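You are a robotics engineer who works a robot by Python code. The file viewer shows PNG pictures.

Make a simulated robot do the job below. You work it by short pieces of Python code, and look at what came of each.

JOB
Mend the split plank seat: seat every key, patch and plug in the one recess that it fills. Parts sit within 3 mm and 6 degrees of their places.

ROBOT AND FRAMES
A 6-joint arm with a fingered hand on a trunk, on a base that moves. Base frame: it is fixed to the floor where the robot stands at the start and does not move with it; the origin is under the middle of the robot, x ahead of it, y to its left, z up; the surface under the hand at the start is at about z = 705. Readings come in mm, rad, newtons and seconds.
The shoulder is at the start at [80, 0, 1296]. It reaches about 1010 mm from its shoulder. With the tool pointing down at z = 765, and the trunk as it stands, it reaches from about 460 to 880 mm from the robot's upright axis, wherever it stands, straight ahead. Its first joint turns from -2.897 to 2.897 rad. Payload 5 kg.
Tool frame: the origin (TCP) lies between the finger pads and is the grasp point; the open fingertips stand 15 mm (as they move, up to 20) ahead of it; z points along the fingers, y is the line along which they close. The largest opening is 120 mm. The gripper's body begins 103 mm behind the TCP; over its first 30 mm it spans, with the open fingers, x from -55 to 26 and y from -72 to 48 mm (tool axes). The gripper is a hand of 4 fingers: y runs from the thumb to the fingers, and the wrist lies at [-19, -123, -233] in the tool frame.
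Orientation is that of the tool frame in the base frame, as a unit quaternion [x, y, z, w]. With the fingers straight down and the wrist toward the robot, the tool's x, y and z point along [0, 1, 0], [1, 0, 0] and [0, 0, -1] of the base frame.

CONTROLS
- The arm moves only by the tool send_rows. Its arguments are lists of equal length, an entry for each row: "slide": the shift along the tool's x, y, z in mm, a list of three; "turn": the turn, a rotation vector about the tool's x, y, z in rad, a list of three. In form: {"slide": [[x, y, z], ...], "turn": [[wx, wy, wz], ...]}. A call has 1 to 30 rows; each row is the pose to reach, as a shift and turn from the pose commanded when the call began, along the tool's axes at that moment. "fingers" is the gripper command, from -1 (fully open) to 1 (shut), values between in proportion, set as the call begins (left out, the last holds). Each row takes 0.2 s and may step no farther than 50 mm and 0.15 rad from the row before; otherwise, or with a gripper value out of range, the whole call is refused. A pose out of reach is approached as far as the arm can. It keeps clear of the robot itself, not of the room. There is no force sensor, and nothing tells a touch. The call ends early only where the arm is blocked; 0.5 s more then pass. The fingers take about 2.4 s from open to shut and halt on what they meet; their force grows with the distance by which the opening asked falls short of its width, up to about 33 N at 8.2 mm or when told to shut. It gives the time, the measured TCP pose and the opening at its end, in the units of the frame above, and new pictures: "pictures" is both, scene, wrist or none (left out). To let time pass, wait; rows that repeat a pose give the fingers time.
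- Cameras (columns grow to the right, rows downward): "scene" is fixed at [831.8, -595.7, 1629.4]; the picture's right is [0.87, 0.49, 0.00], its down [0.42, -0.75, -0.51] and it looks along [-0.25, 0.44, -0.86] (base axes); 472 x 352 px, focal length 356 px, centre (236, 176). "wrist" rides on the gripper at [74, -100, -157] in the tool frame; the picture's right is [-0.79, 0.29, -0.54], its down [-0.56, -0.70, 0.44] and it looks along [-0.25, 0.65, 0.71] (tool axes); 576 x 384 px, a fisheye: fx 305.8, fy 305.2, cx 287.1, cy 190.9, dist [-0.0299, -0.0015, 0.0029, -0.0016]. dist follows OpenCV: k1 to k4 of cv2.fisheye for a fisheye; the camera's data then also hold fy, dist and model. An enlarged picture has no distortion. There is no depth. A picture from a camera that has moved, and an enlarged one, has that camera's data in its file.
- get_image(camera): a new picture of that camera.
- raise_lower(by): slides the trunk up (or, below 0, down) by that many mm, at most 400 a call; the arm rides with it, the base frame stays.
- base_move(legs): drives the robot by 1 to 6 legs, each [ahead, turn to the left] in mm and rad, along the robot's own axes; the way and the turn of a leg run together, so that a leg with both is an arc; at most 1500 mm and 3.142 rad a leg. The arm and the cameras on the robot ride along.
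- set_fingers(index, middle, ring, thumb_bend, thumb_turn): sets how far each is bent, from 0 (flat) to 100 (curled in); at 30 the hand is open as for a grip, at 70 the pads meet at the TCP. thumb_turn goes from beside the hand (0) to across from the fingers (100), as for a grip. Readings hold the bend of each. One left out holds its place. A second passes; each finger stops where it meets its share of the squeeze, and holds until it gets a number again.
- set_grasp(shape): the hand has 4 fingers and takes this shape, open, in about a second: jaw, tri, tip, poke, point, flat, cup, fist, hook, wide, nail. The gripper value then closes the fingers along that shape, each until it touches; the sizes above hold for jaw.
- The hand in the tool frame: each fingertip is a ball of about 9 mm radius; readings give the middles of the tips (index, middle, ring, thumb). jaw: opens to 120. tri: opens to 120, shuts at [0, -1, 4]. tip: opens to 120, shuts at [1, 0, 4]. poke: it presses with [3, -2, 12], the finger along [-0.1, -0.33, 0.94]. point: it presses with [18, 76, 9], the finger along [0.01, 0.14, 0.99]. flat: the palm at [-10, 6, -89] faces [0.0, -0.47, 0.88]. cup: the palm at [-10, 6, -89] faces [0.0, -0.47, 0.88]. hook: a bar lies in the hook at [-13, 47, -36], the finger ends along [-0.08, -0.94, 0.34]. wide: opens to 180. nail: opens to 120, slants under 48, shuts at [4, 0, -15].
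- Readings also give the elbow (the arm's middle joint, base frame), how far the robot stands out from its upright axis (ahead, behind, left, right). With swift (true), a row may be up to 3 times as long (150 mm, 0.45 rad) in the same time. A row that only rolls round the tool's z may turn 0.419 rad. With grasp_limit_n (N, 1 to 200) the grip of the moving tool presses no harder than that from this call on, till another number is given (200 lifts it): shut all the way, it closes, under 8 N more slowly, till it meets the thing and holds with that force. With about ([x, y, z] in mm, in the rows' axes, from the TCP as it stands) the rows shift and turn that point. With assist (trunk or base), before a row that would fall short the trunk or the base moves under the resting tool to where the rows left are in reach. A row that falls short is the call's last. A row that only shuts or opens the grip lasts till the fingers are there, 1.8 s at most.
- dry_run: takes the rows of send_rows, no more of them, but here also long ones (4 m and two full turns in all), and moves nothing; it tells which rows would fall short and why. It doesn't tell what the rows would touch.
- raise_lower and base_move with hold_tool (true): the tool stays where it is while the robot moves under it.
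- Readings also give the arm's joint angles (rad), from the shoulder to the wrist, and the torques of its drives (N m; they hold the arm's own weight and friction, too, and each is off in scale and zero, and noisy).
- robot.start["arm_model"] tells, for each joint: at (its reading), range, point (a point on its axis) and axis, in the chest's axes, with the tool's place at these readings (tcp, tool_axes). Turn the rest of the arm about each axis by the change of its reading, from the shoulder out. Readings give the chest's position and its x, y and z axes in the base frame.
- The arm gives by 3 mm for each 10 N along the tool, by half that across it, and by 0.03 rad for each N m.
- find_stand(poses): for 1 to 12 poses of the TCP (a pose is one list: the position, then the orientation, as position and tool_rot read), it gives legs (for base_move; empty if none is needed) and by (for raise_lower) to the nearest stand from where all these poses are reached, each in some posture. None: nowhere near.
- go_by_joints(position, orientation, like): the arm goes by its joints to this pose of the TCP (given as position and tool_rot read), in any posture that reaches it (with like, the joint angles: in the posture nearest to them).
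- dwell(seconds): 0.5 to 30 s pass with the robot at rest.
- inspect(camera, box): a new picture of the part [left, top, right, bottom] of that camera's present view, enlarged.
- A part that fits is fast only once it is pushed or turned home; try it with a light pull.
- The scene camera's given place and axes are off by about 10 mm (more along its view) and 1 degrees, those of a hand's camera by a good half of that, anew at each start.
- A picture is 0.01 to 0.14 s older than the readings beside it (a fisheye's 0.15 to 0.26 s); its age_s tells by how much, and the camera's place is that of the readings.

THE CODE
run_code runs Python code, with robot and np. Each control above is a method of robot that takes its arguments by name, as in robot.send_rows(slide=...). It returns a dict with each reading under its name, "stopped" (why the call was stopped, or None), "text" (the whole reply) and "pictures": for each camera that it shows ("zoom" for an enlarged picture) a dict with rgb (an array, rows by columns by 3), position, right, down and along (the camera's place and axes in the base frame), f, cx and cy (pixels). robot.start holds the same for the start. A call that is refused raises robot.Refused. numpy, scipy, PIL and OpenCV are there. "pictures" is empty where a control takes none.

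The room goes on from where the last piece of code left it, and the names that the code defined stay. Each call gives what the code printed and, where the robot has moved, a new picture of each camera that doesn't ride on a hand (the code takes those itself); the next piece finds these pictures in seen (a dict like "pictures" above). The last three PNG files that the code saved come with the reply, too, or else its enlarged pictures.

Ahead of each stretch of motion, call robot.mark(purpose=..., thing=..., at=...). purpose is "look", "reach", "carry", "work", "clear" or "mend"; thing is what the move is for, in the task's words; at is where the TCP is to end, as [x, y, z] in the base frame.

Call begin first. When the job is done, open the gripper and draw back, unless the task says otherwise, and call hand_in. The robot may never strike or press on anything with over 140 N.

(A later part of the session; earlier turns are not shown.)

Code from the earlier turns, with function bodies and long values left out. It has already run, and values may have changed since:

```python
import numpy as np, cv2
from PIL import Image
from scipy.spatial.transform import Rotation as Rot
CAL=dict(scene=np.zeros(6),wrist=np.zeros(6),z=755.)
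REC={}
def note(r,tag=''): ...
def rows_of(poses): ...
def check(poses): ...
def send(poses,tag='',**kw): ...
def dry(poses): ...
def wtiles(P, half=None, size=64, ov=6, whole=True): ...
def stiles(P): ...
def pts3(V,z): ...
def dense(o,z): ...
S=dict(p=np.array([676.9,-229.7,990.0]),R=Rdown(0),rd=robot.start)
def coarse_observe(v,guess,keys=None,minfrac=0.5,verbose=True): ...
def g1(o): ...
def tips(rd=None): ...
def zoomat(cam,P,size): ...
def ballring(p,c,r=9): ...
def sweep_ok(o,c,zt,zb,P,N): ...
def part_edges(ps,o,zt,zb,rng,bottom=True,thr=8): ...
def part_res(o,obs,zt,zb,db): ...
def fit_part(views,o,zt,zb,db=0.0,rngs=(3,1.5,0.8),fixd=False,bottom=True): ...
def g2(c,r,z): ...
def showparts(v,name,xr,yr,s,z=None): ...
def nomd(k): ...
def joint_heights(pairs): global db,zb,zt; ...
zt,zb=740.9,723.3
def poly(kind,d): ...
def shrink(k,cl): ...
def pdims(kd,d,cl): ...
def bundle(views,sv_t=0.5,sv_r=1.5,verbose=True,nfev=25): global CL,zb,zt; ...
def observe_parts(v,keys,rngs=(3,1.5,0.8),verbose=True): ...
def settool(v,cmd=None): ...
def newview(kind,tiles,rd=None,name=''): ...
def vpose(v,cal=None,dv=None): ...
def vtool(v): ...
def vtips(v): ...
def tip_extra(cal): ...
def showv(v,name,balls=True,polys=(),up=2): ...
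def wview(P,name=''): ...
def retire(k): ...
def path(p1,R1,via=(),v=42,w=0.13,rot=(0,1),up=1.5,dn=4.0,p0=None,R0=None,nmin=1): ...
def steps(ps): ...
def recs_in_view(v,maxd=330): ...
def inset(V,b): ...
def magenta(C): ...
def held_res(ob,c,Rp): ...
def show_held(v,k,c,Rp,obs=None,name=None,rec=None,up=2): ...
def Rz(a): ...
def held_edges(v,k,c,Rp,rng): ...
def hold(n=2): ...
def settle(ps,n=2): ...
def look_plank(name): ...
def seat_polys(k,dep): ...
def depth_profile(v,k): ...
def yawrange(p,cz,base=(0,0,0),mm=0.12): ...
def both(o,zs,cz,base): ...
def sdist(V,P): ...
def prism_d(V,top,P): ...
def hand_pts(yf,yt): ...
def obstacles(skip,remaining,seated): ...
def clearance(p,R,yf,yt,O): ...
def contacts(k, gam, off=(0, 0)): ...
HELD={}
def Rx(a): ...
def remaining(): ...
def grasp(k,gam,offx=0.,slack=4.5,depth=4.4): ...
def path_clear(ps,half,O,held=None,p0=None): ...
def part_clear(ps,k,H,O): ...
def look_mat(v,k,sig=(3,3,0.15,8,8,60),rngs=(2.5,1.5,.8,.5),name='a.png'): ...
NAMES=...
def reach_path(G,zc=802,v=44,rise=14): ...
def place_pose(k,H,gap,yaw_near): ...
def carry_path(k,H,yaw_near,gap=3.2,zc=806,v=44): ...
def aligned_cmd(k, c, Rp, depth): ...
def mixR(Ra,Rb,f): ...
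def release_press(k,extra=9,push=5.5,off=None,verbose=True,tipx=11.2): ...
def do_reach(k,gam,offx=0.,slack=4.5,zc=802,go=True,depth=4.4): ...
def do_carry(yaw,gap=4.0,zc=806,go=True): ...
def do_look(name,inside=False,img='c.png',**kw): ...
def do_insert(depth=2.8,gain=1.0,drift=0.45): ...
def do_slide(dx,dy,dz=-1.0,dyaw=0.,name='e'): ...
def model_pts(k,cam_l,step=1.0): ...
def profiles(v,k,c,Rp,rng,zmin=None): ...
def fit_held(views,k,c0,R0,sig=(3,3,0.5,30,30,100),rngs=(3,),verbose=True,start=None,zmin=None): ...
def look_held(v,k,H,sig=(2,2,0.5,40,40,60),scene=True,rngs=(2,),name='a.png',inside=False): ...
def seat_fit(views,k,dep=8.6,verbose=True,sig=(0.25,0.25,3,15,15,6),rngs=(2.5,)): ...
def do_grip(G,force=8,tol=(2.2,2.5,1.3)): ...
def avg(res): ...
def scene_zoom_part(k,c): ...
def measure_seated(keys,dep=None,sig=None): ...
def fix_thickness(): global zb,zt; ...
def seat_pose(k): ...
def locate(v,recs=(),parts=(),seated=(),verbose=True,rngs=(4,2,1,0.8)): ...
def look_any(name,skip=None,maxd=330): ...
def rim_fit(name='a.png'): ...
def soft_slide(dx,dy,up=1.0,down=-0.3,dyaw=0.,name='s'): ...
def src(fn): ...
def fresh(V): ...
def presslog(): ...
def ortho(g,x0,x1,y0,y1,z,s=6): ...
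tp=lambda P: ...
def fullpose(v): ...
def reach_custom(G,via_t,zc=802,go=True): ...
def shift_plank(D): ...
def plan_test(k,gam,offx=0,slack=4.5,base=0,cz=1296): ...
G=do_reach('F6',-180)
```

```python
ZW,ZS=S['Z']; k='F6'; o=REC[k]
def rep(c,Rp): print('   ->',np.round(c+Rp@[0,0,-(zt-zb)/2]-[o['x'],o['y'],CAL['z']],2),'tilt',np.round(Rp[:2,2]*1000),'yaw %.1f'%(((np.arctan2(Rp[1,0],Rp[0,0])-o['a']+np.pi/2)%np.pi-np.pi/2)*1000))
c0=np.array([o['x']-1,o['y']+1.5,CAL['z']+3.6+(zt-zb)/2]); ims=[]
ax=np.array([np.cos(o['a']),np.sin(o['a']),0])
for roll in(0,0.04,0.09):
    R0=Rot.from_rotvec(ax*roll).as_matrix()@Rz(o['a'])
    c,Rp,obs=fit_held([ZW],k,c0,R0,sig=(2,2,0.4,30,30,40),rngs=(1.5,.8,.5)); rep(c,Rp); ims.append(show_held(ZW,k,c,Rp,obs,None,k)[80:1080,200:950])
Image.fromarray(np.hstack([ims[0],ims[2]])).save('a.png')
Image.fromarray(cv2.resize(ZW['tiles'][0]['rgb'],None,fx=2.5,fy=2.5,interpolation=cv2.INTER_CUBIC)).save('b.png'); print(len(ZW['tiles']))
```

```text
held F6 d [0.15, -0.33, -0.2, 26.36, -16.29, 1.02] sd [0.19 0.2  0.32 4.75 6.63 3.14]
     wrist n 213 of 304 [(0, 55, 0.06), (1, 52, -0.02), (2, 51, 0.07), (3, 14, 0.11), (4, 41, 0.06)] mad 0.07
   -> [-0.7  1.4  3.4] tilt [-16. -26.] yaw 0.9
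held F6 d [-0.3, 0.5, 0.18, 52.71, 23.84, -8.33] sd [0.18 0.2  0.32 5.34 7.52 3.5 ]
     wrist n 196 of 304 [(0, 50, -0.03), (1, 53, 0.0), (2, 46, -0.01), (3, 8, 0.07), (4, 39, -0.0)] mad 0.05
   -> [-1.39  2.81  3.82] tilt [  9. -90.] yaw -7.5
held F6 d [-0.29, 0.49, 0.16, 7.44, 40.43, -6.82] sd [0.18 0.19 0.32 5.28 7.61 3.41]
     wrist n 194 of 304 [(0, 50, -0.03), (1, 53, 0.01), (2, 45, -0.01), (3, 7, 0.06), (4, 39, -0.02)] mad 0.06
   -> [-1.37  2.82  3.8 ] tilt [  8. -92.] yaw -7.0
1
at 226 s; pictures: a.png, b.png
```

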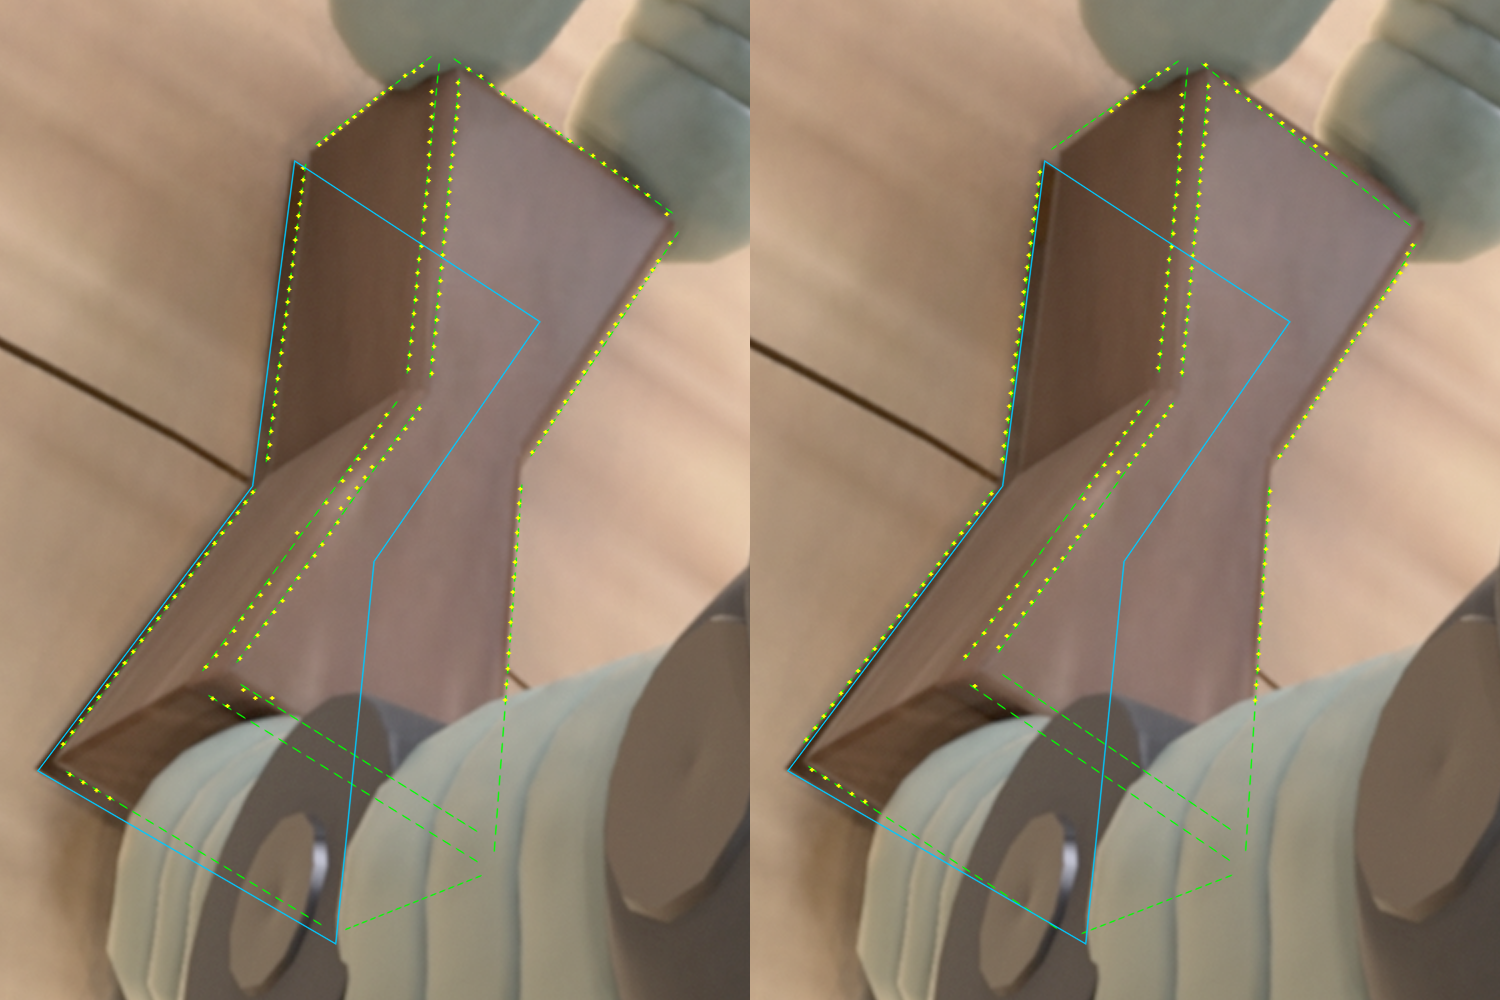

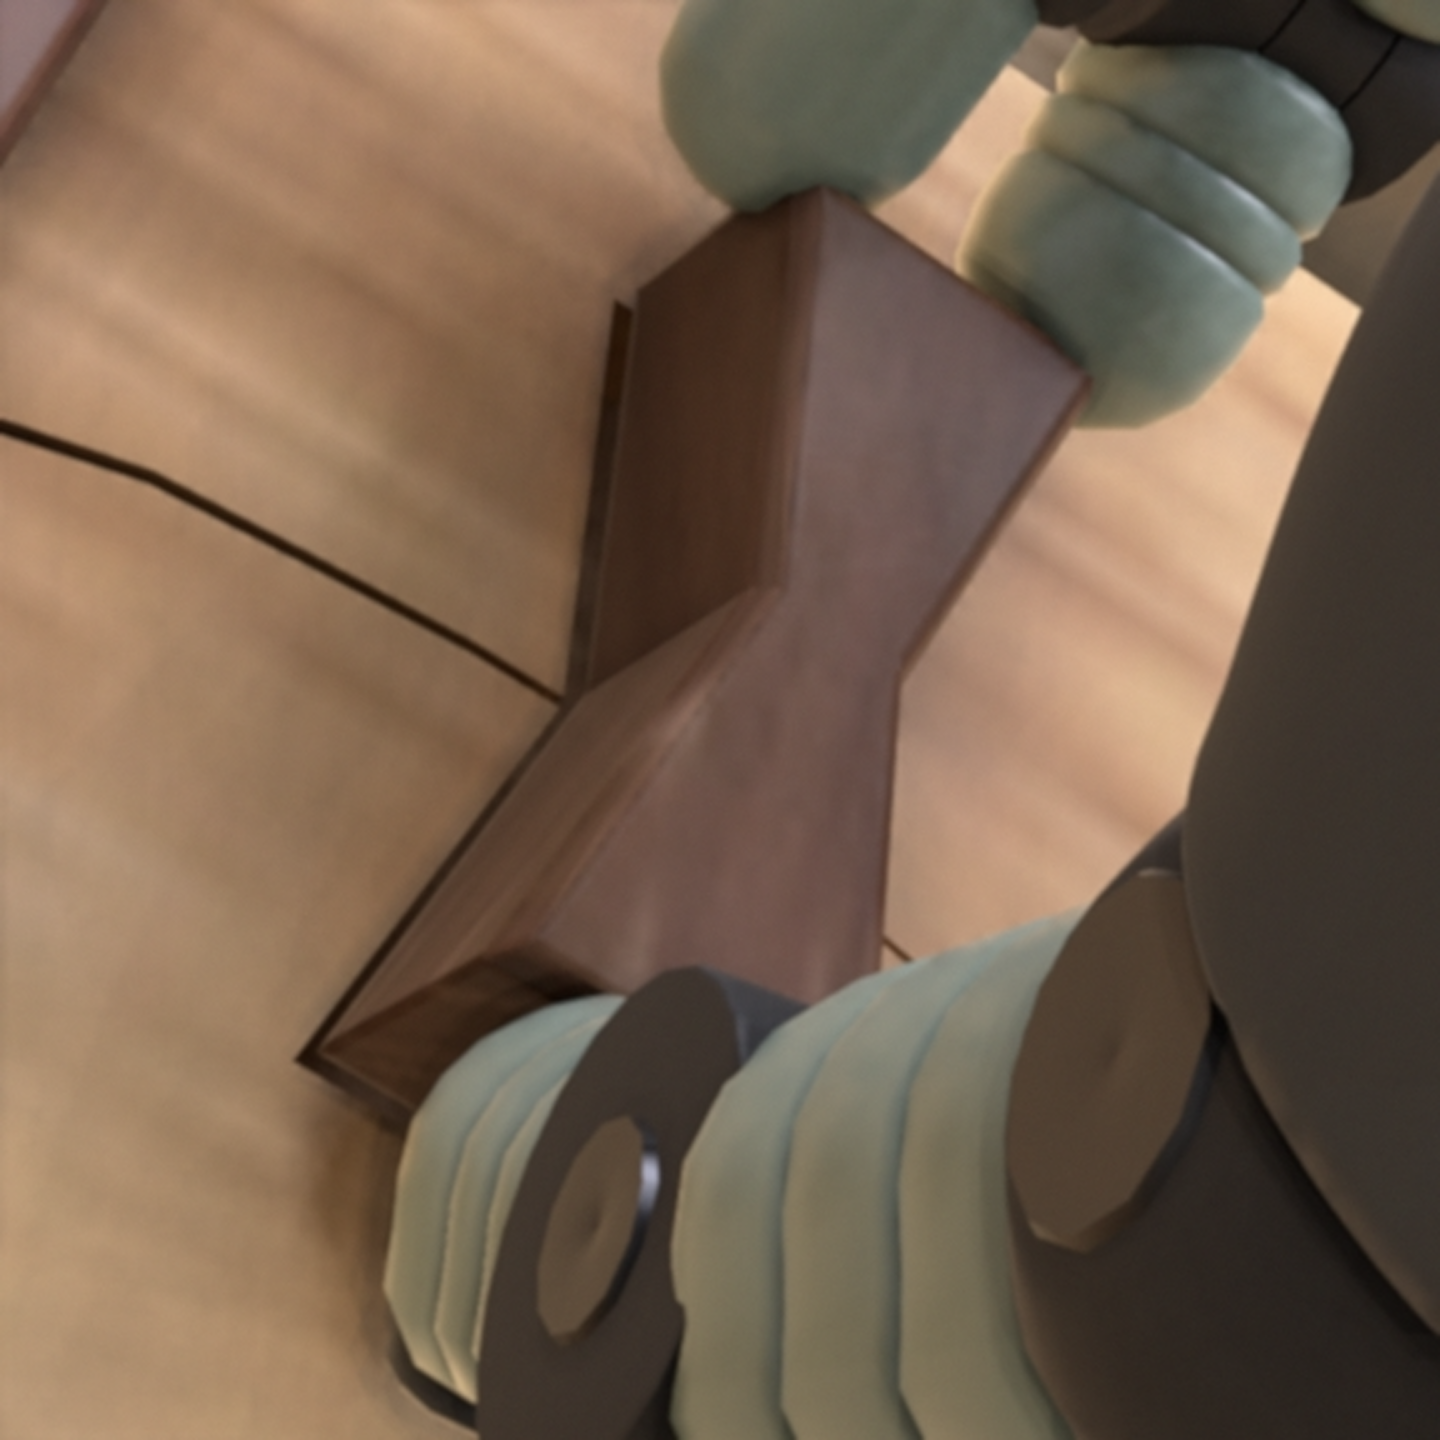

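```python
c,Rp,obs=fit_held([ZW,ZS],k,c0,Rz(o['a']),sig=(2,2,0.4,12,12,40),rngs=(1.2,.8,.5)); rep(c,Rp)
V=HELD['V']; p,R=vtool(V); HELD.update(c=c,Rp=Rp,H=(R.T@(c-p),R.T@Rp))
OFFS=np.array([0.1,-0.9,0.5])
V=do_insert(drift=0.5,depth=2.8)
```

```text
held F6 d [0.22, -0.3, -0.09, 15.29, 0.34, -8.06] sd [0.1  0.09 0.15 4.49 5.4  2.57]
     wrist n 208 of 304 [(0, 54, 0.01), (1, 53, -0.04), (2, 41, 0.17), (3, 14, -0.04), (4, 46, -0.0)] mad 0.07
     scene n 15 of 168 [(0, 6, -0.05), (1, 9, -0.1)] mad 0.07
   -> [-0.79  1.34  3.51] tilt [  0. -15.] yaw -8.0
  shift [ 0.71 -0.73 -3.79] [-15.3  -0.3   8.1] gap 3.5
insert t=227.4 pos [ 756.4 -127.2  767.2] err [-0.2 -0.9  0.2] [-1. -2. -1.] w 46.4 stop None
[[10.8, 31.5, 4.7], [-11.2, 32.1, 5.3], [-32.8, -4.9, -78.1], [0.4, -34.9, 3.8]]
loc ['F3', 'F4'] ['N1'] ['F5', 'P3', 'F2'] dv [ 0.4  0.3  0.5 -0.9 -1.1  1.6] sd [0.1  0.05 0.11 0.67 1.48 0.61] mad 0.17 
   tool-cmd [ 0.51 -0.64  1.09] [-1.3 -3.6  1.1]
held F6 d [0.05, 0.34, 0.04, 26.03, 18.09, -20.35] sd [0.33 0.39 0.53 8.81 6.26 3.57]
     wrist n 162 of 233 [(0, 58, 0.0), (2, 49, 0.0), (3, 12, 0.01), (4, 43, 0.01)] mad 0.07
  bottom-recess [ 0.4   0.53 -1.89] tilt [ 16. -26.] yaw mrad -15.9 corners z -2.7..-1.1 in tool [-0.35 -1.22 10.05]
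at 227 s; pictures: scene, a.png
```

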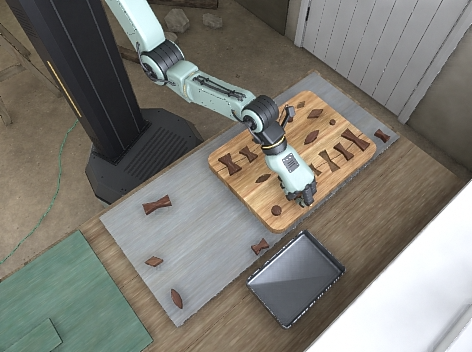

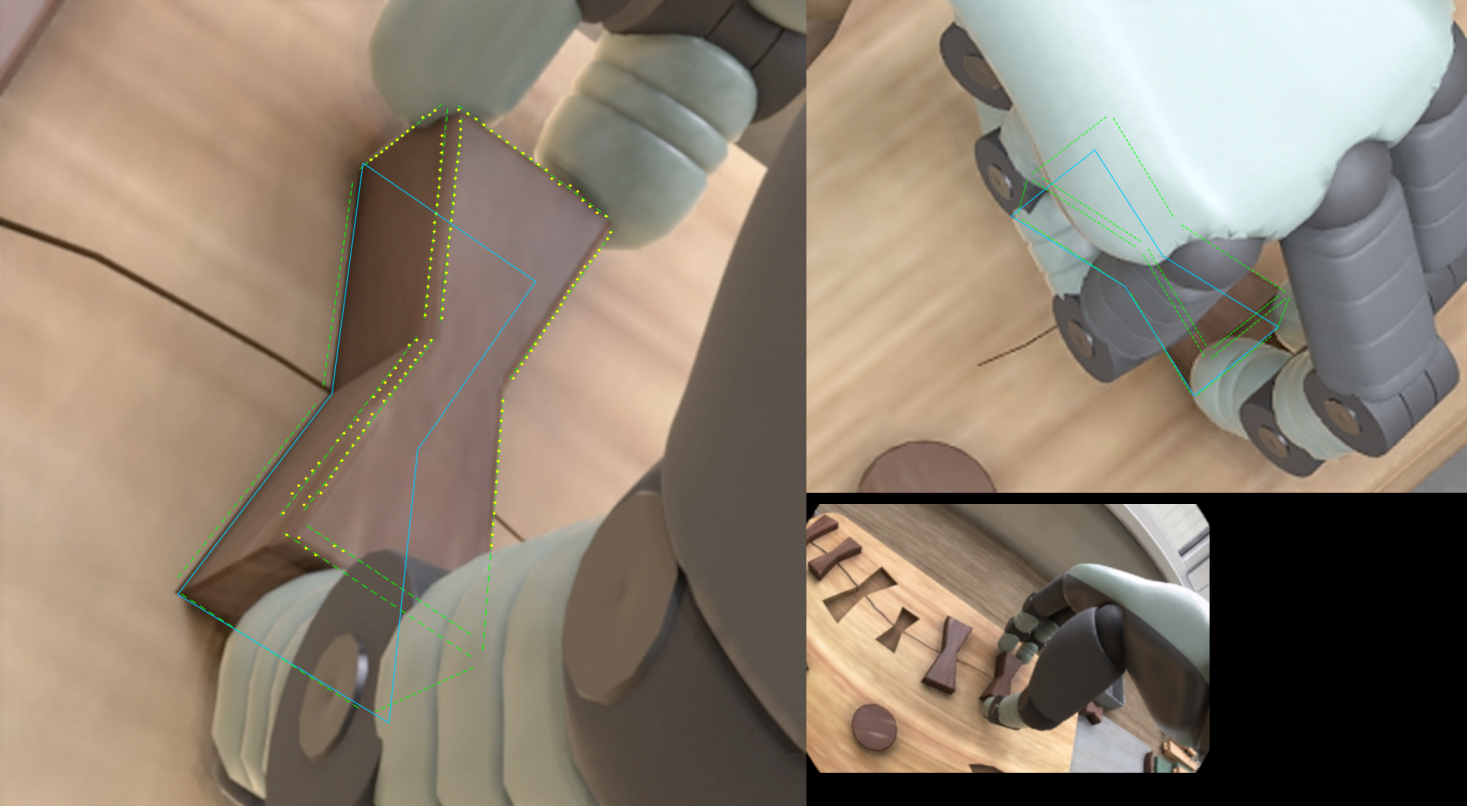

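```python
V=release_press('F6',extra=10,dz0=-0.8)
```

```text
[ 0.8  0.3  6.4 14.6 15.2 14.4  4.4  4.5  3.   2.   0. ] {'margin': np.float64(0.7), 'err': np.float64(0.0), 'elbow': 938, 'dq': np.float64(0.06), 'q': array([ 0.2 ,  0.4 ,  0.  ,  1.48, -0.08, -1.27,  0.14])}
press t=230.6 pos [ 717.2 -127.9  774.5] err [ 0.3 -2.9  4.1] [  4. -10.  -1.] w 56.3 stop None
[[10.5, 37.4, 5.4], [-10.6, 36.5, 4.9], [-32.7, -7.6, -64.7], [-0.3, -39.8, 4.2]]
loc ['F3', 'F4', 'L2'] [] ['F5', 'P3', 'F2'] dv [ 0.   1.   0.5 -4.3 -1.6  1.9] sd [0.05 0.06 0.12 1.07 0.99 0.41] mad 0.11 
   tool-cmd [ 0.73 -1.96  4.78] [ -1.7 -11.8   1.2]
held F6 d [0.1, 0.05, 0.41, 7.69, -3.31, -4.4] sd [0.19 0.17 0.28 9.63 4.17 2.8 ]
     wrist n 153 of 218 [(0, 30, 0.08), (2, 59, 0.14), (3, 14, -0.17), (4, 50, -0.04)] mad 0.12
  seat F6 bottom below rim 8.19 tilt [-3. -8.]
at 231 s; pictures: scene, a.png
```

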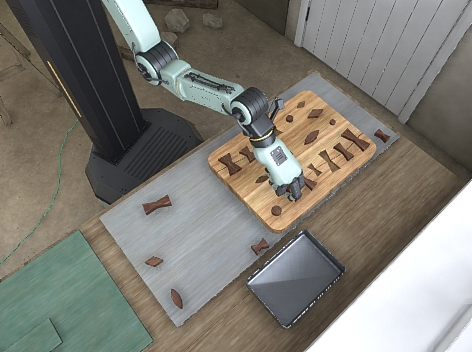

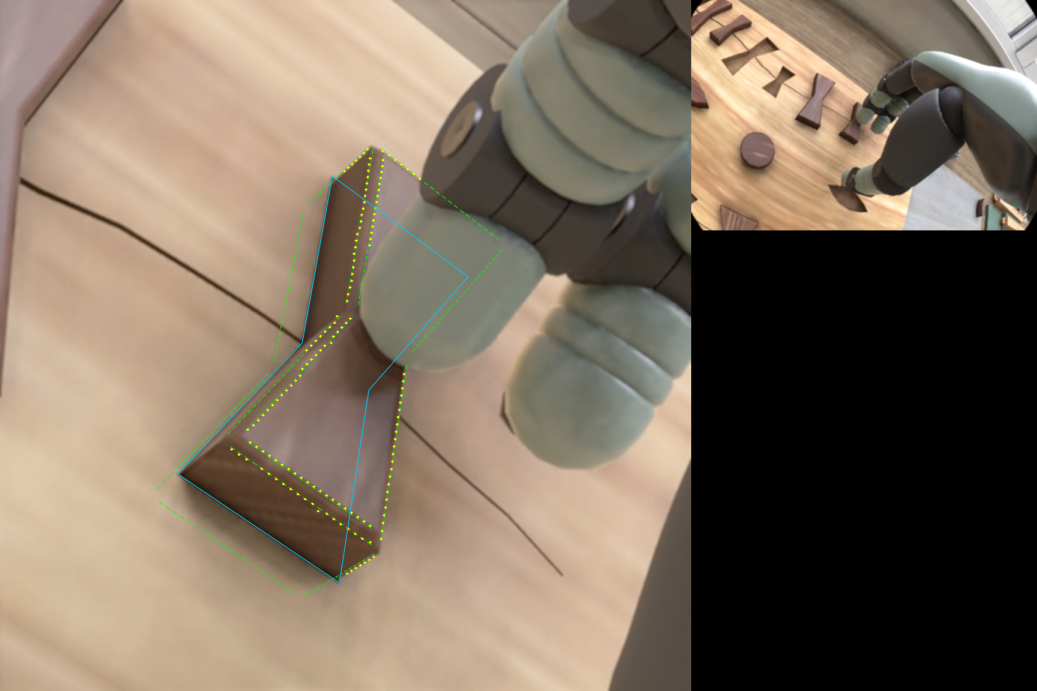

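```python
plan_test('D2',-62,3); plan_test('D2',-118,-3); plan_test('F3',-180); plan_test('F3',-90)
```

```text
D2 -62 c [ 19.9  19.6 -19.9] pick -23 (np.float64(0.84), np.float64(0.0)) (40.5, 'L2') place [(-165, (np.float64(0.0), np.float64(68.0)), (10.6, 'sD1')), (15, (np.float64(0.75), np.float64(0.0)), (5.8, 'sD1'))]
D2 -118 c [ 19.6  19.9 -19.9] pick -79 (np.float64(0.77), np.float64(0.0)) (56.4, 'L2') place [(-41, (np.float64(0.4), np.float64(0.0)), (6.6, 'sD1')), (139, (np.float64(0.24), np.float64(0.0)), (11.0, 'sD1'))]
F3 -180 c [ 46.8  46.8 -46.8] pick -127 (np.float64(0.13), np.float64(0.0)) (99, '') place [(-31, (np.float64(0.82), np.float64(0.0)), (15.9, 'sL1')), (149, (np.float64(0.0), np.float64(142.3)), (11.4, 'sL1'))]
F3 -90 c [ 18.4  18.4 -15.9] pick -37 (np.float64(0.64), np.float64(0.0)) (99, '') place [(-121, (np.float64(0.0), np.float64(98.5)), (16.0, 'sF2')), (59, (np.float64(0.43), np.float64(0.0)), (7.9, 'sF2'))]
at 231 s; pictures: none, as the robot has not moved
```

```python
OFFS=np.array([-0.3,-1.1,0.4])
G=do_reach('D2',-62,offx=2.6)
```

```text
D2 yaw -23 w 31 18 {'margin': np.float64(0.63), 'err': np.float64(0.0), 'elbow': 927, 'dq': np.float64(0.08), 'q': array([ 0.94,  0.42,  0.  ,  1.34,  0.36, -1.17, -0.57])} clear (29.3, 'sP4', 2)
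reach t=234.9 pos [ 527.9 -471.7  738.6] err [1.5 0.6 0.8] [0. 3. 5.] w 28.4 stop None
no landmarks
held D2 d [0.49, 0.42, 0.05, 11.56, 5.56, 6.12] sd [0.11 0.12 0.15 4.52 6.8  7.65]
     wrist n 117 of 224 [(0, 34, -0.05), (1, 20, -0.16), (2, 23, 0.04), (3, 16, 0.03), (4, 24, 0.04)] mad 0.05
  in tool [-4.02 -1.9  10.44] tilt [  6. -12.]
  off by (tool axes) [-1.42 -0.99  0.92]
at 235 s; pictures: scene, a.png
```

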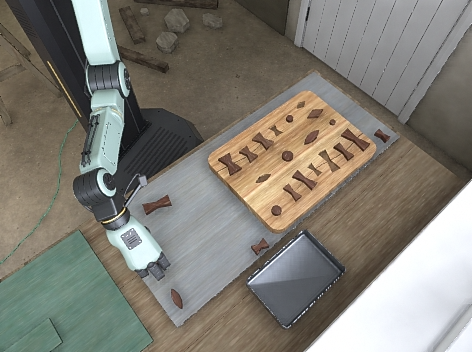

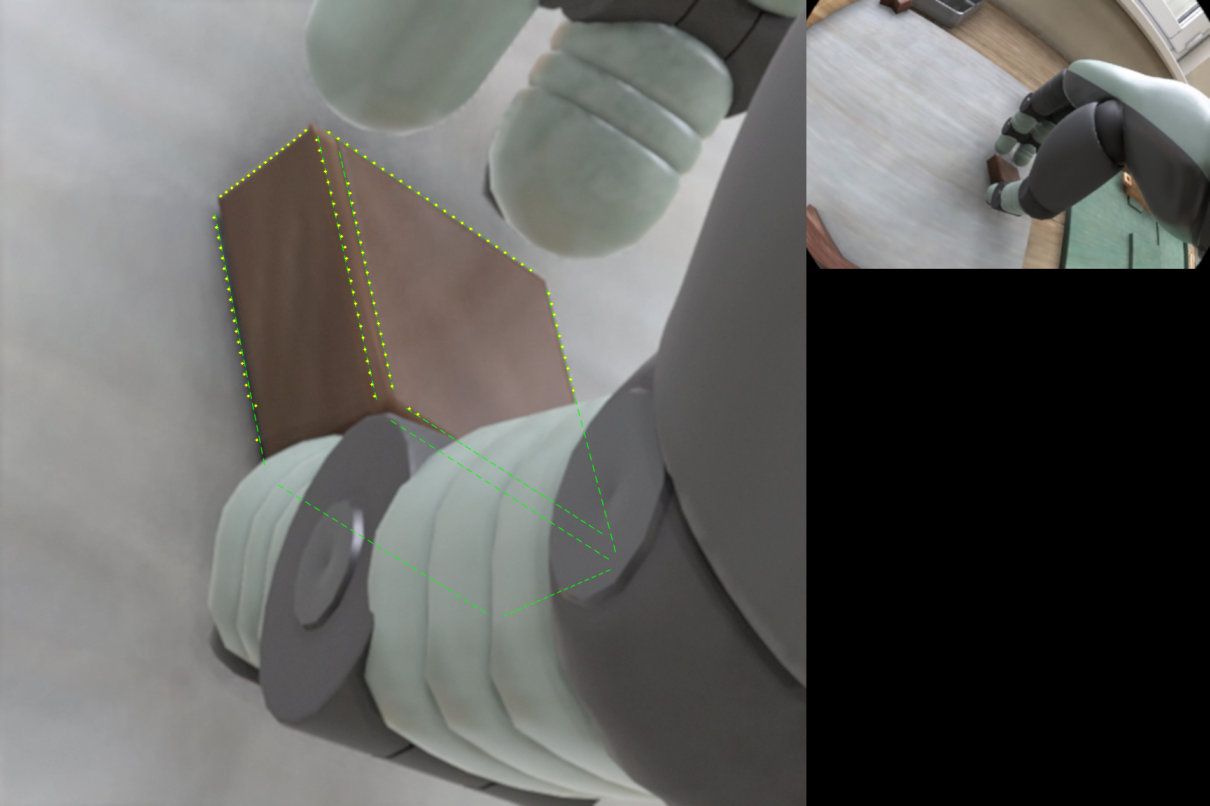

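```python
H=do_grip(G,force=7,tol=(1.0,2.5,1.3))
measure_seated(['F6'])
```

```text
adj t=235.5 pos [ 526.4 -473.6  738. ] err [ 1.1 -0.6  0.7] [0. 3. 5.] w 28.4 stop None
grip t=237.2 pos [ 526.4 -473.5  738. ] err [ 1.1 -0.5  0.7] [0. 3. 5.] w 15.4 stop None
[[12.2, 15.6, 4.3], [-11.5, 16.6, 5.6], [-33.1, -7.3, -75.3], [0.5, -19.9, 3.9]]
no landmarks
held D2 d [0.26, -0.44, 0.06, 6.17, -15.83, 138.47] sd [ 0.17  0.16  0.24  5.88 13.68 10.8 ]
     wrist n 110 of 224 [(0, 33, 0.09), (1, 20, 0.02), (2, 21, 0.09), (3, 16, -0.12), (4, 20, -0.0)] mad 0.10
  in tool [-2.92 -0.06  9.32] tilt [-15.  -7.]
F6 [-0.39  0.35  0.  ] yaw -6.5 n 80 of 82
at 237 s; pictures: scene, b.png
```

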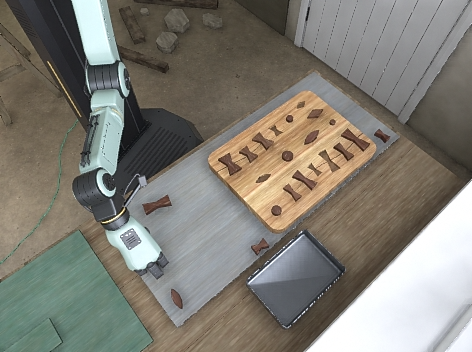

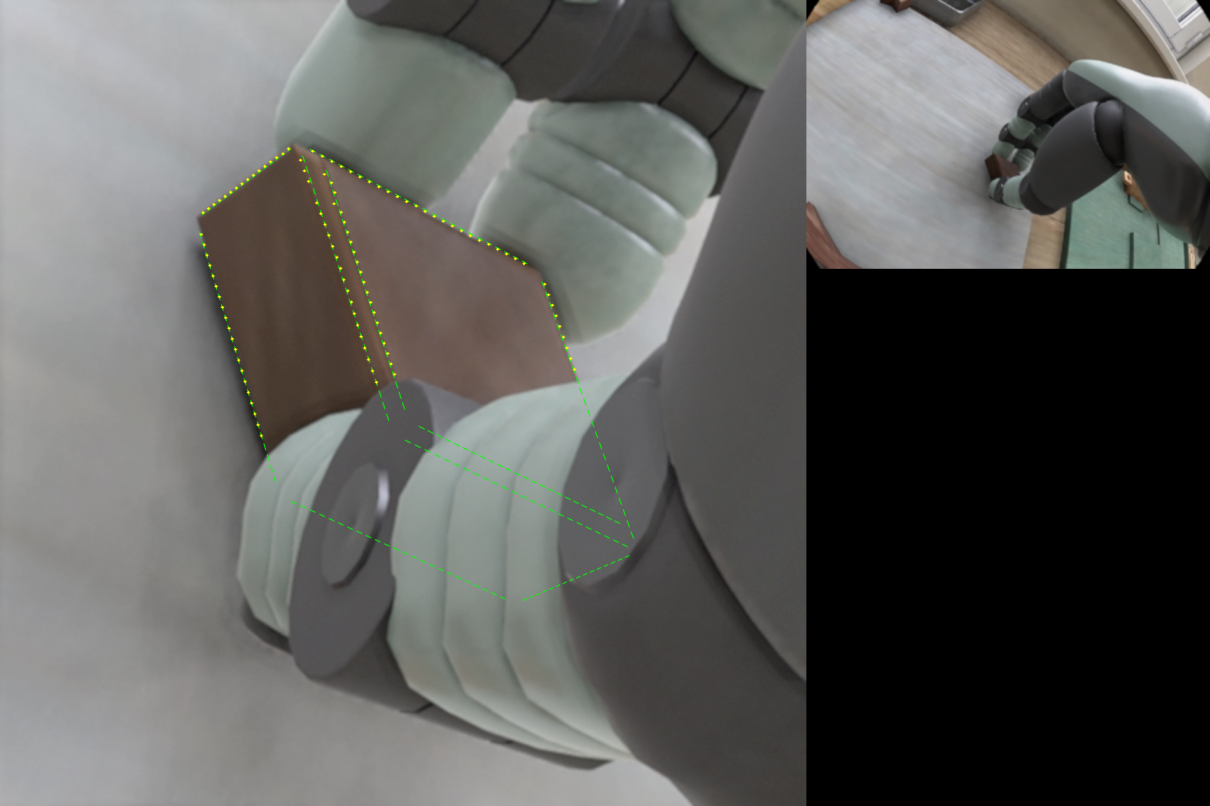

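```python
OFFS=np.array([0.5,-1.8,0.6])
V=do_carry(8,zc=808)
```

```text
D2 carry 25 yaw 7 {'margin': np.float64(0.56), 'err': np.float64(0.0), 'elbow': 896, 'dq': np.float64(0.11), 'q': array([-0.34,  0.24,  0.  ,  1.72, -0.16, -1.3 ,  0.21])} hand (9.1, 'plank', 22) part (18.1, 'plank')
carry t=242.4 pos [642.6 185.9 772.8] err [ 0.4 -0.3  0.2] [ 2. -1. -0.] w 16.1 stop None
[[12.2, 15.6, 4.3], [-11.5, 16.6, 5.6], [-32.8, -5.0, -77.8], [0.5, -19.6, 3.2]]
loc [] [] ['P3'] dv [-0.1  0.3 -0.8  1.8  0.5 -0.1] sd [0.54 0.65 0.53 2.14 2.46 2.12] mad 0.12 
   tool-cmd [ 0.39 -0.64  0.25] [ 3.1 -0.9 -0.3]
held D2 d [-0.21, 0.75, 0.31, 9.57, 16.57, -15.46] sd [ 0.37  0.12  0.44 10.06 10.62 10.62]
     wrist n 106 of 224 [(0, 33, 0.03), (1, 19, 0.01), (2, 18, 0.13), (3, 16, -0.06), (4, 20, -0.08)] mad 0.08
     scene points 39
  bottom-recess [-0.45  2.02  3.96] tilt [ 15. -11.] yaw mrad -17.7 corners z 3.7..4.2 in tool [-2.16 -0.17  9.  ]
  bottom-recess [-0.84  2.01  4.29] tilt [18. -4.] yaw mrad -32.7 corners z 4.1..4.5 in tool [-2.07 -0.51  8.65]
at 242 s; pictures: scene, c.png
```

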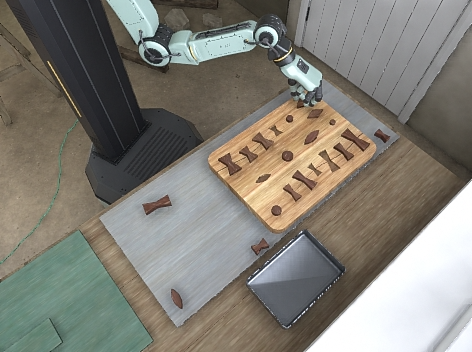

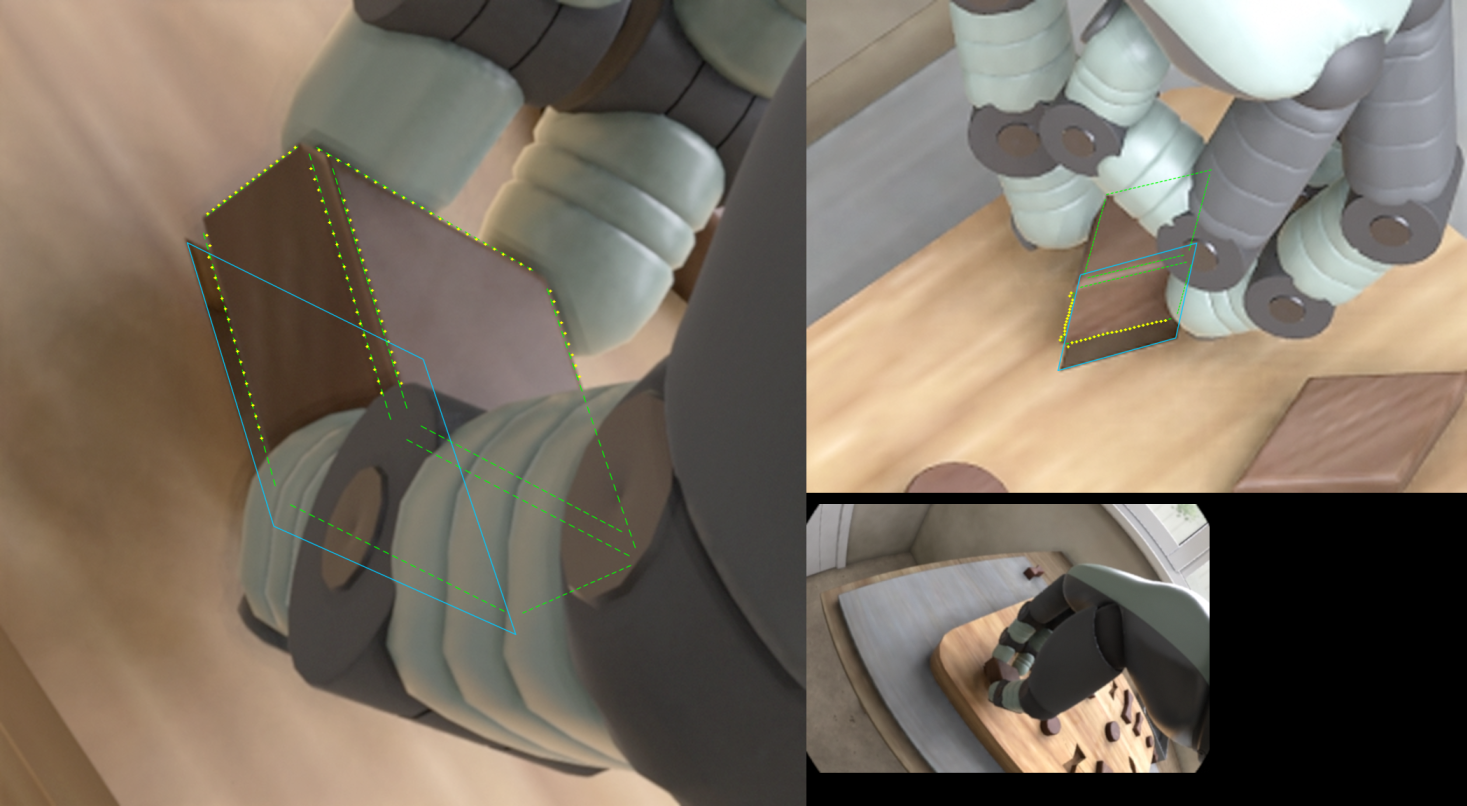

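```python
OFFS=np.array([0.3,-1.1,0.6])
V=do_insert(drift=0.5,depth=2.8)
```

```text
shift [ 0.41 -1.71 -4.42] [ -5.1 -17.5  29.7] gap 4.2
insert t=244.3 pos [643.7 183.6 768.8] err [ 1.  -0.9  3.4] [-3. -2. -1.] w 15.6 stop None
[[12.2, 15.6, 4.3], [-11.9, 15.7, 3.6], [-32.8, -5.0, -77.8], [-1.1, -19.4, 2.6]]
loc [] [] ['P3'] dv [ 0.1  0.3 -0.6  1.5  0.4  0.3] sd [0.55 0.65 0.52 2.15 2.46 2.13] mad 0.11 
   tool-cmd [ 1.24 -0.36  2.9 ] [-1.2 -1.9 -1.8]
held D2 d [1.49, 0.83, 0.61, -16.75, -6.58, 103.12] sd [ 0.59  0.18  0.6  10.13 12.14 10.86]
     wrist n 88 of 181 [(0, 35, -0.02), (2, 20, 0.05), (3, 16, -0.02), (4, 17, -0.1)] mad 0.07
     scene points 14
  bottom-recess [2.45 1.1  0.29] tilt [-9. 21.] yaw mrad 101.5 corners z -0.2..0.7 in tool [-1.5   1.17  8.17]
  bottom-recess [2.4  1.11 0.36] tilt [-7. 22.] yaw mrad 103.0 corners z -0.1..0.8 in tool [-1.47  1.14  8.1 ]
at 244 s; pictures: scene, a.png
```

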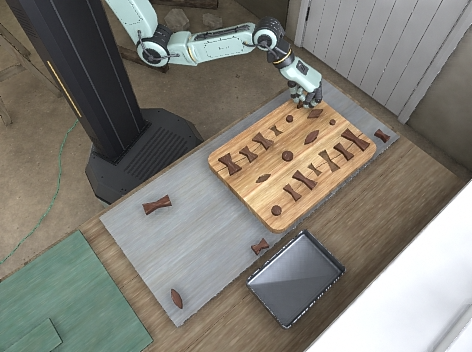

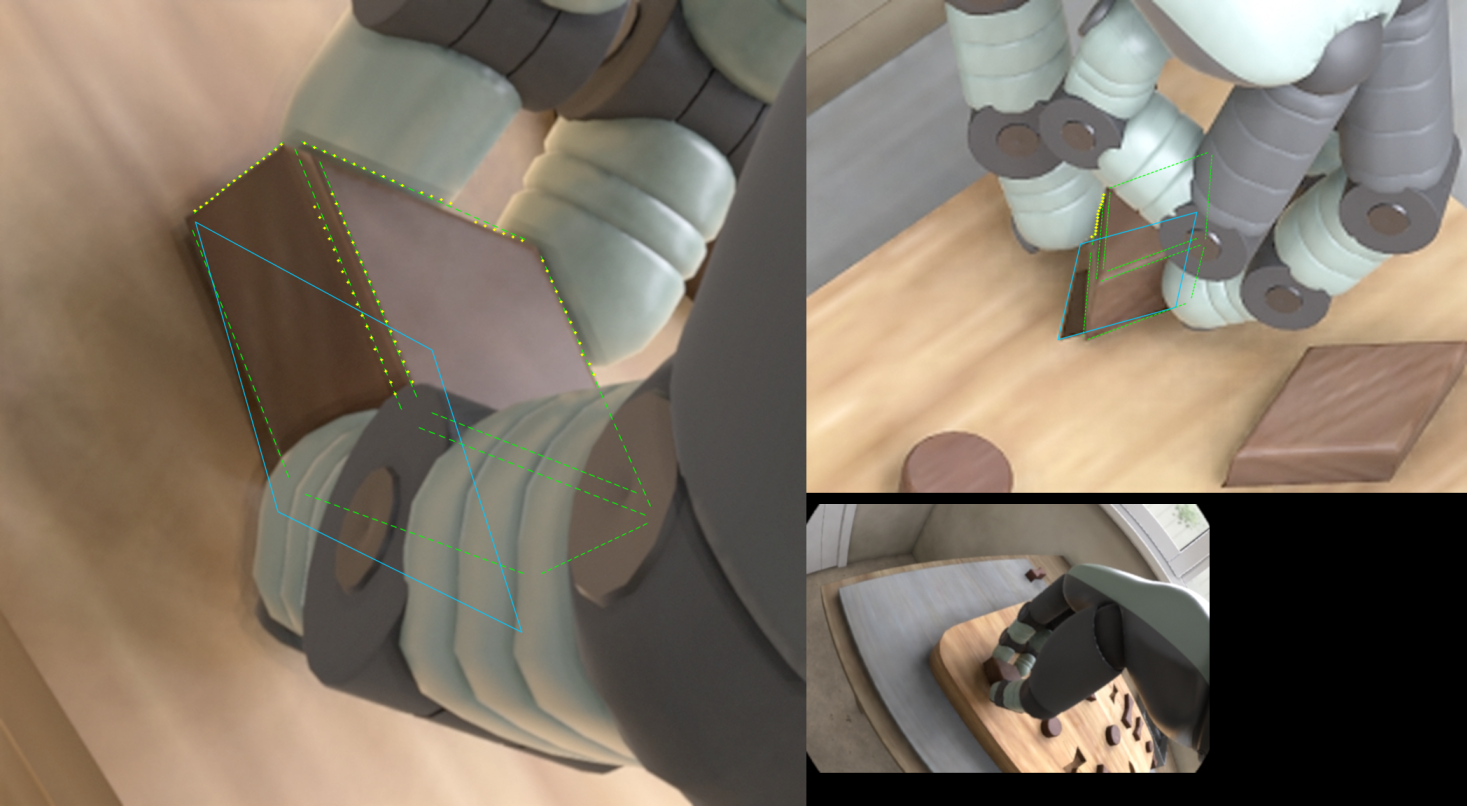

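```python
V=do_look('D2d2',inside=False,img='c.png',sig=(2,2,0.5,30,30,80),rngs=(2.5,1.2,.7,.5))
b,da=rim_fit('a.png'); print(V['rd']['fingertips'])
```

```text
loc [] [] ['P3'] dv [ 0.1  0.3 -0.6  1.5  0.4  0.3] sd [0.55 0.65 0.52 2.15 2.46 2.13] mad 0.11 
   tool-cmd [ 1.24 -0.36  2.9 ] [-1.2 -1.9 -1.8]
held D2 d [-0.69, 0.17, 0.54, 4.55, 13.37, 6.74] sd [ 0.36  0.11  0.41 11.47  9.49 11.92]
     wrist n 112 of 224 [(0, 36, -0.14), (1, 21, -0.02), (2, 20, 0.07), (3, 16, -0.03), (4, 19, -0.1)] mad 0.08
     scene points 45
  bottom-recess [1.6  1.33 0.87] tilt [ 6. 17.] yaw mrad 109.7 corners z 0.5..1.3 in tool [-1.22  0.52  7.54]
  bottom-recess [2.2  1.22 0.25] tilt [ 9. 17.] yaw mrad 116.4 corners z -0.2..0.7 in tool [-1.4   1.09  8.2 ]
held D2 d [-0.16, 0.12, 0.03, 5.3, 3.77, -3.12] sd [ 0.15  0.07  0.15 10.55  8.73 10.17]
     wrist n 114 of 224 [(0, 37, -0.17), (1, 21, -0.01), (2, 20, 0.07), (3, 16, -0.02), (4, 20, -0.1)] mad 0.07
  on the rim: foot [ 2.5   1.11 -0.37] tilt [12. 12.] yaw 112.0
[[12.2, 15.6, 4.3], [-11.9, 15.7, 3.6], [-32.8, -5.0, -77.8], [-1.1, -19.4, 2.6]]
at 244 s; pictures: c.png, a.png
```

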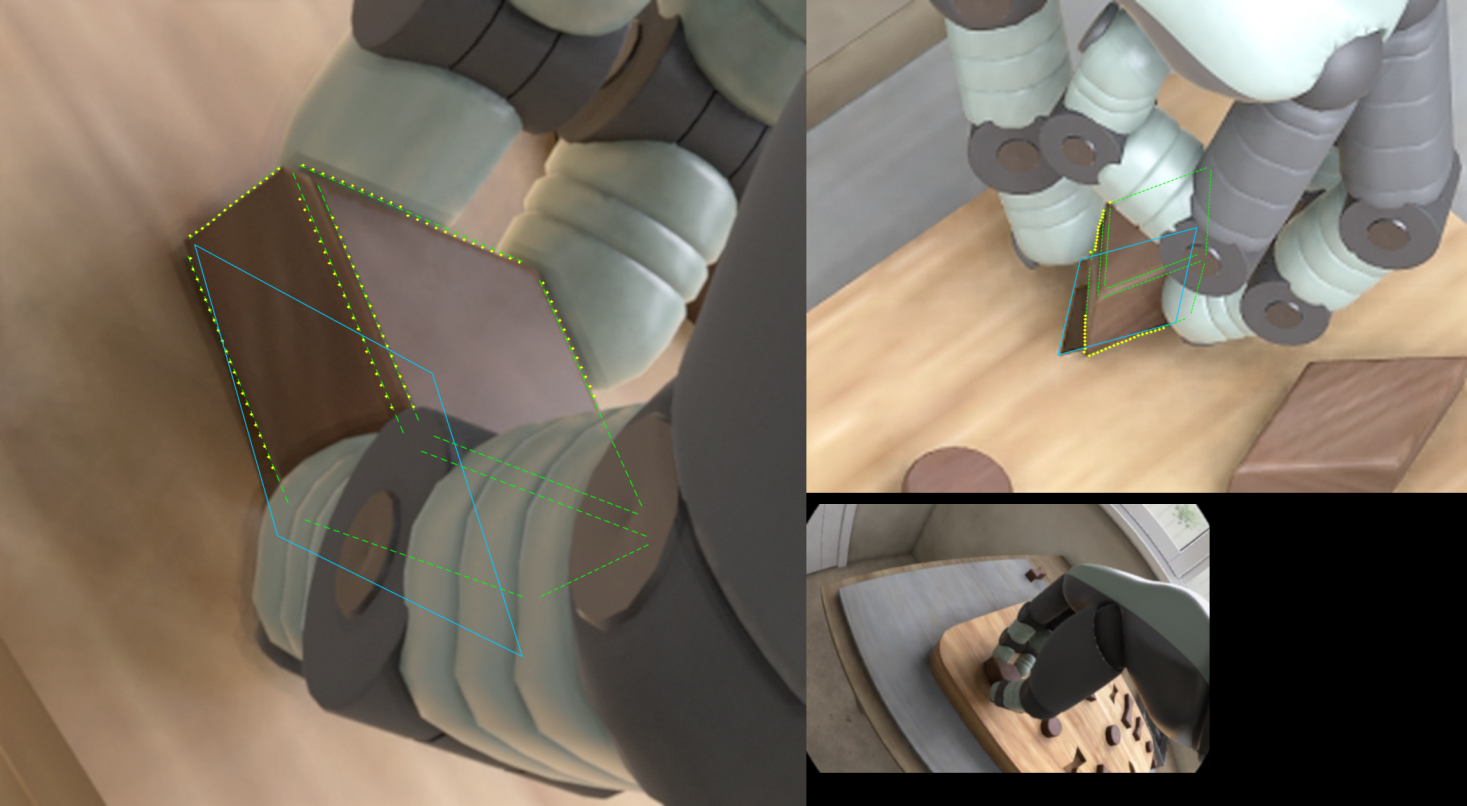

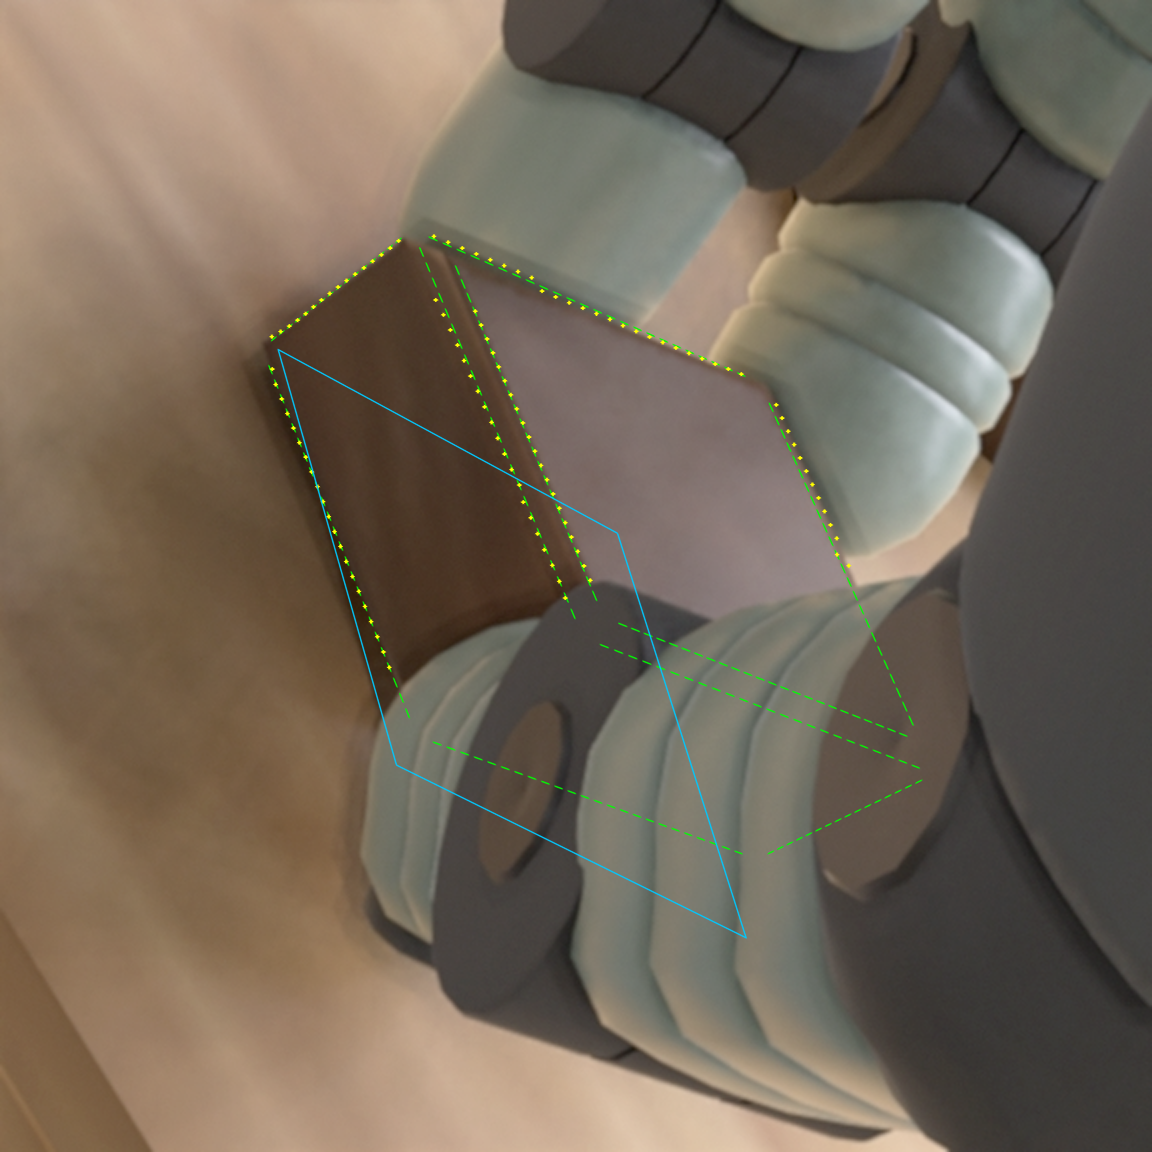

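```python
t='''
def realign(gap=1.3,free=(0.5,-0.7,0.4),name='r',level=0.5):
    k,c,Rp=HELD['k'],HELD['c'],HELD['Rp']
    a=np.arctan2(Rp[1,0],Rp[0,0]); Rp=mixR(Rz(a),Rp,level)
    pt,Rt=aligned_cmd(k,c,Rp,-gap); pt=pt+HELD['off']-np.array(free); s=S['p'].copy(); R0=S['R']
    print('  shift',np.round(pt-s,2),np.round(Rot.from_matrix(Rt@R0.T).as_rotvec()*1000,1))
    ps=[(np.r_[s[:2]+(pt-s)[:2]*f,s[2]+(pt[2]-s[2])*g],mixR(R0,Rt,f)) for f,g in((0,.55),(.15,.95),(.5,1.1),(.85,1.1),(1,1),(1,1),(1,1))]
    robot.mark(purpose='mend',thing=NAMES[k],at=[float(x) for x in pt])
    r=send(ps,'realign'); print(r['fingertips'])
    return do_look(k+name,sig=(2,2,0.6,30,30,60),rngs=(2.2,1.2,.7,.5))
'''
open('lib18.py','a').write(t); exec(t)
V=realign(gap=1.5)
```

```text
shift [-1.23 -0.79  3.63] [   8.4   -4.6 -115. ]
realign t=245.8 pos [641.  183.2 770.1] err [-0.4 -0.5  1.1] [2. 4. 1.] w 15.4 stop None
[[12.2, 15.6, 4.3], [-10.3, 15.4, 5.0], [-32.8, -5.0, -77.8], [0.7, -19.2, 2.4]]
loc ['N1'] [] ['P3'] dv [-0.5 -0.7 -0.1  2.4  0.9  0.8] sd [0.23 0.38 0.45 1.84 1.71 1.47] mad 0.06 
   tool-cmd [-0.77 -1.16  1.4 ] [3.6 4.2 1.3]
held D2 d [-0.55, 1.0, 0.9, 9.92, 3.01, 10.64] sd [ 0.41  0.16  0.48 11.78 11.26 12.91]
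     wrist n 112 of 224 [(0, 36, -0.18), (1, 21, -0.02), (2, 19, 0.05), (3, 16, 0.01), (4, 20, -0.14)] mad 0.11
     scene points 52
  bottom-recess [-1.93  0.81  3.38] tilt [14. -7.] yaw mrad 13.8 corners z 3.2..3.6 in tool [-0.35  0.5   7.14]
  bottom-recess [-1.15  0.06  2.46] tilt [ 4. -9.] yaw mrad 45.2 corners z 2.3..2.6 in tool [-1.14  1.12  8.1 ]
at 246 s; pictures: scene, c.png
```

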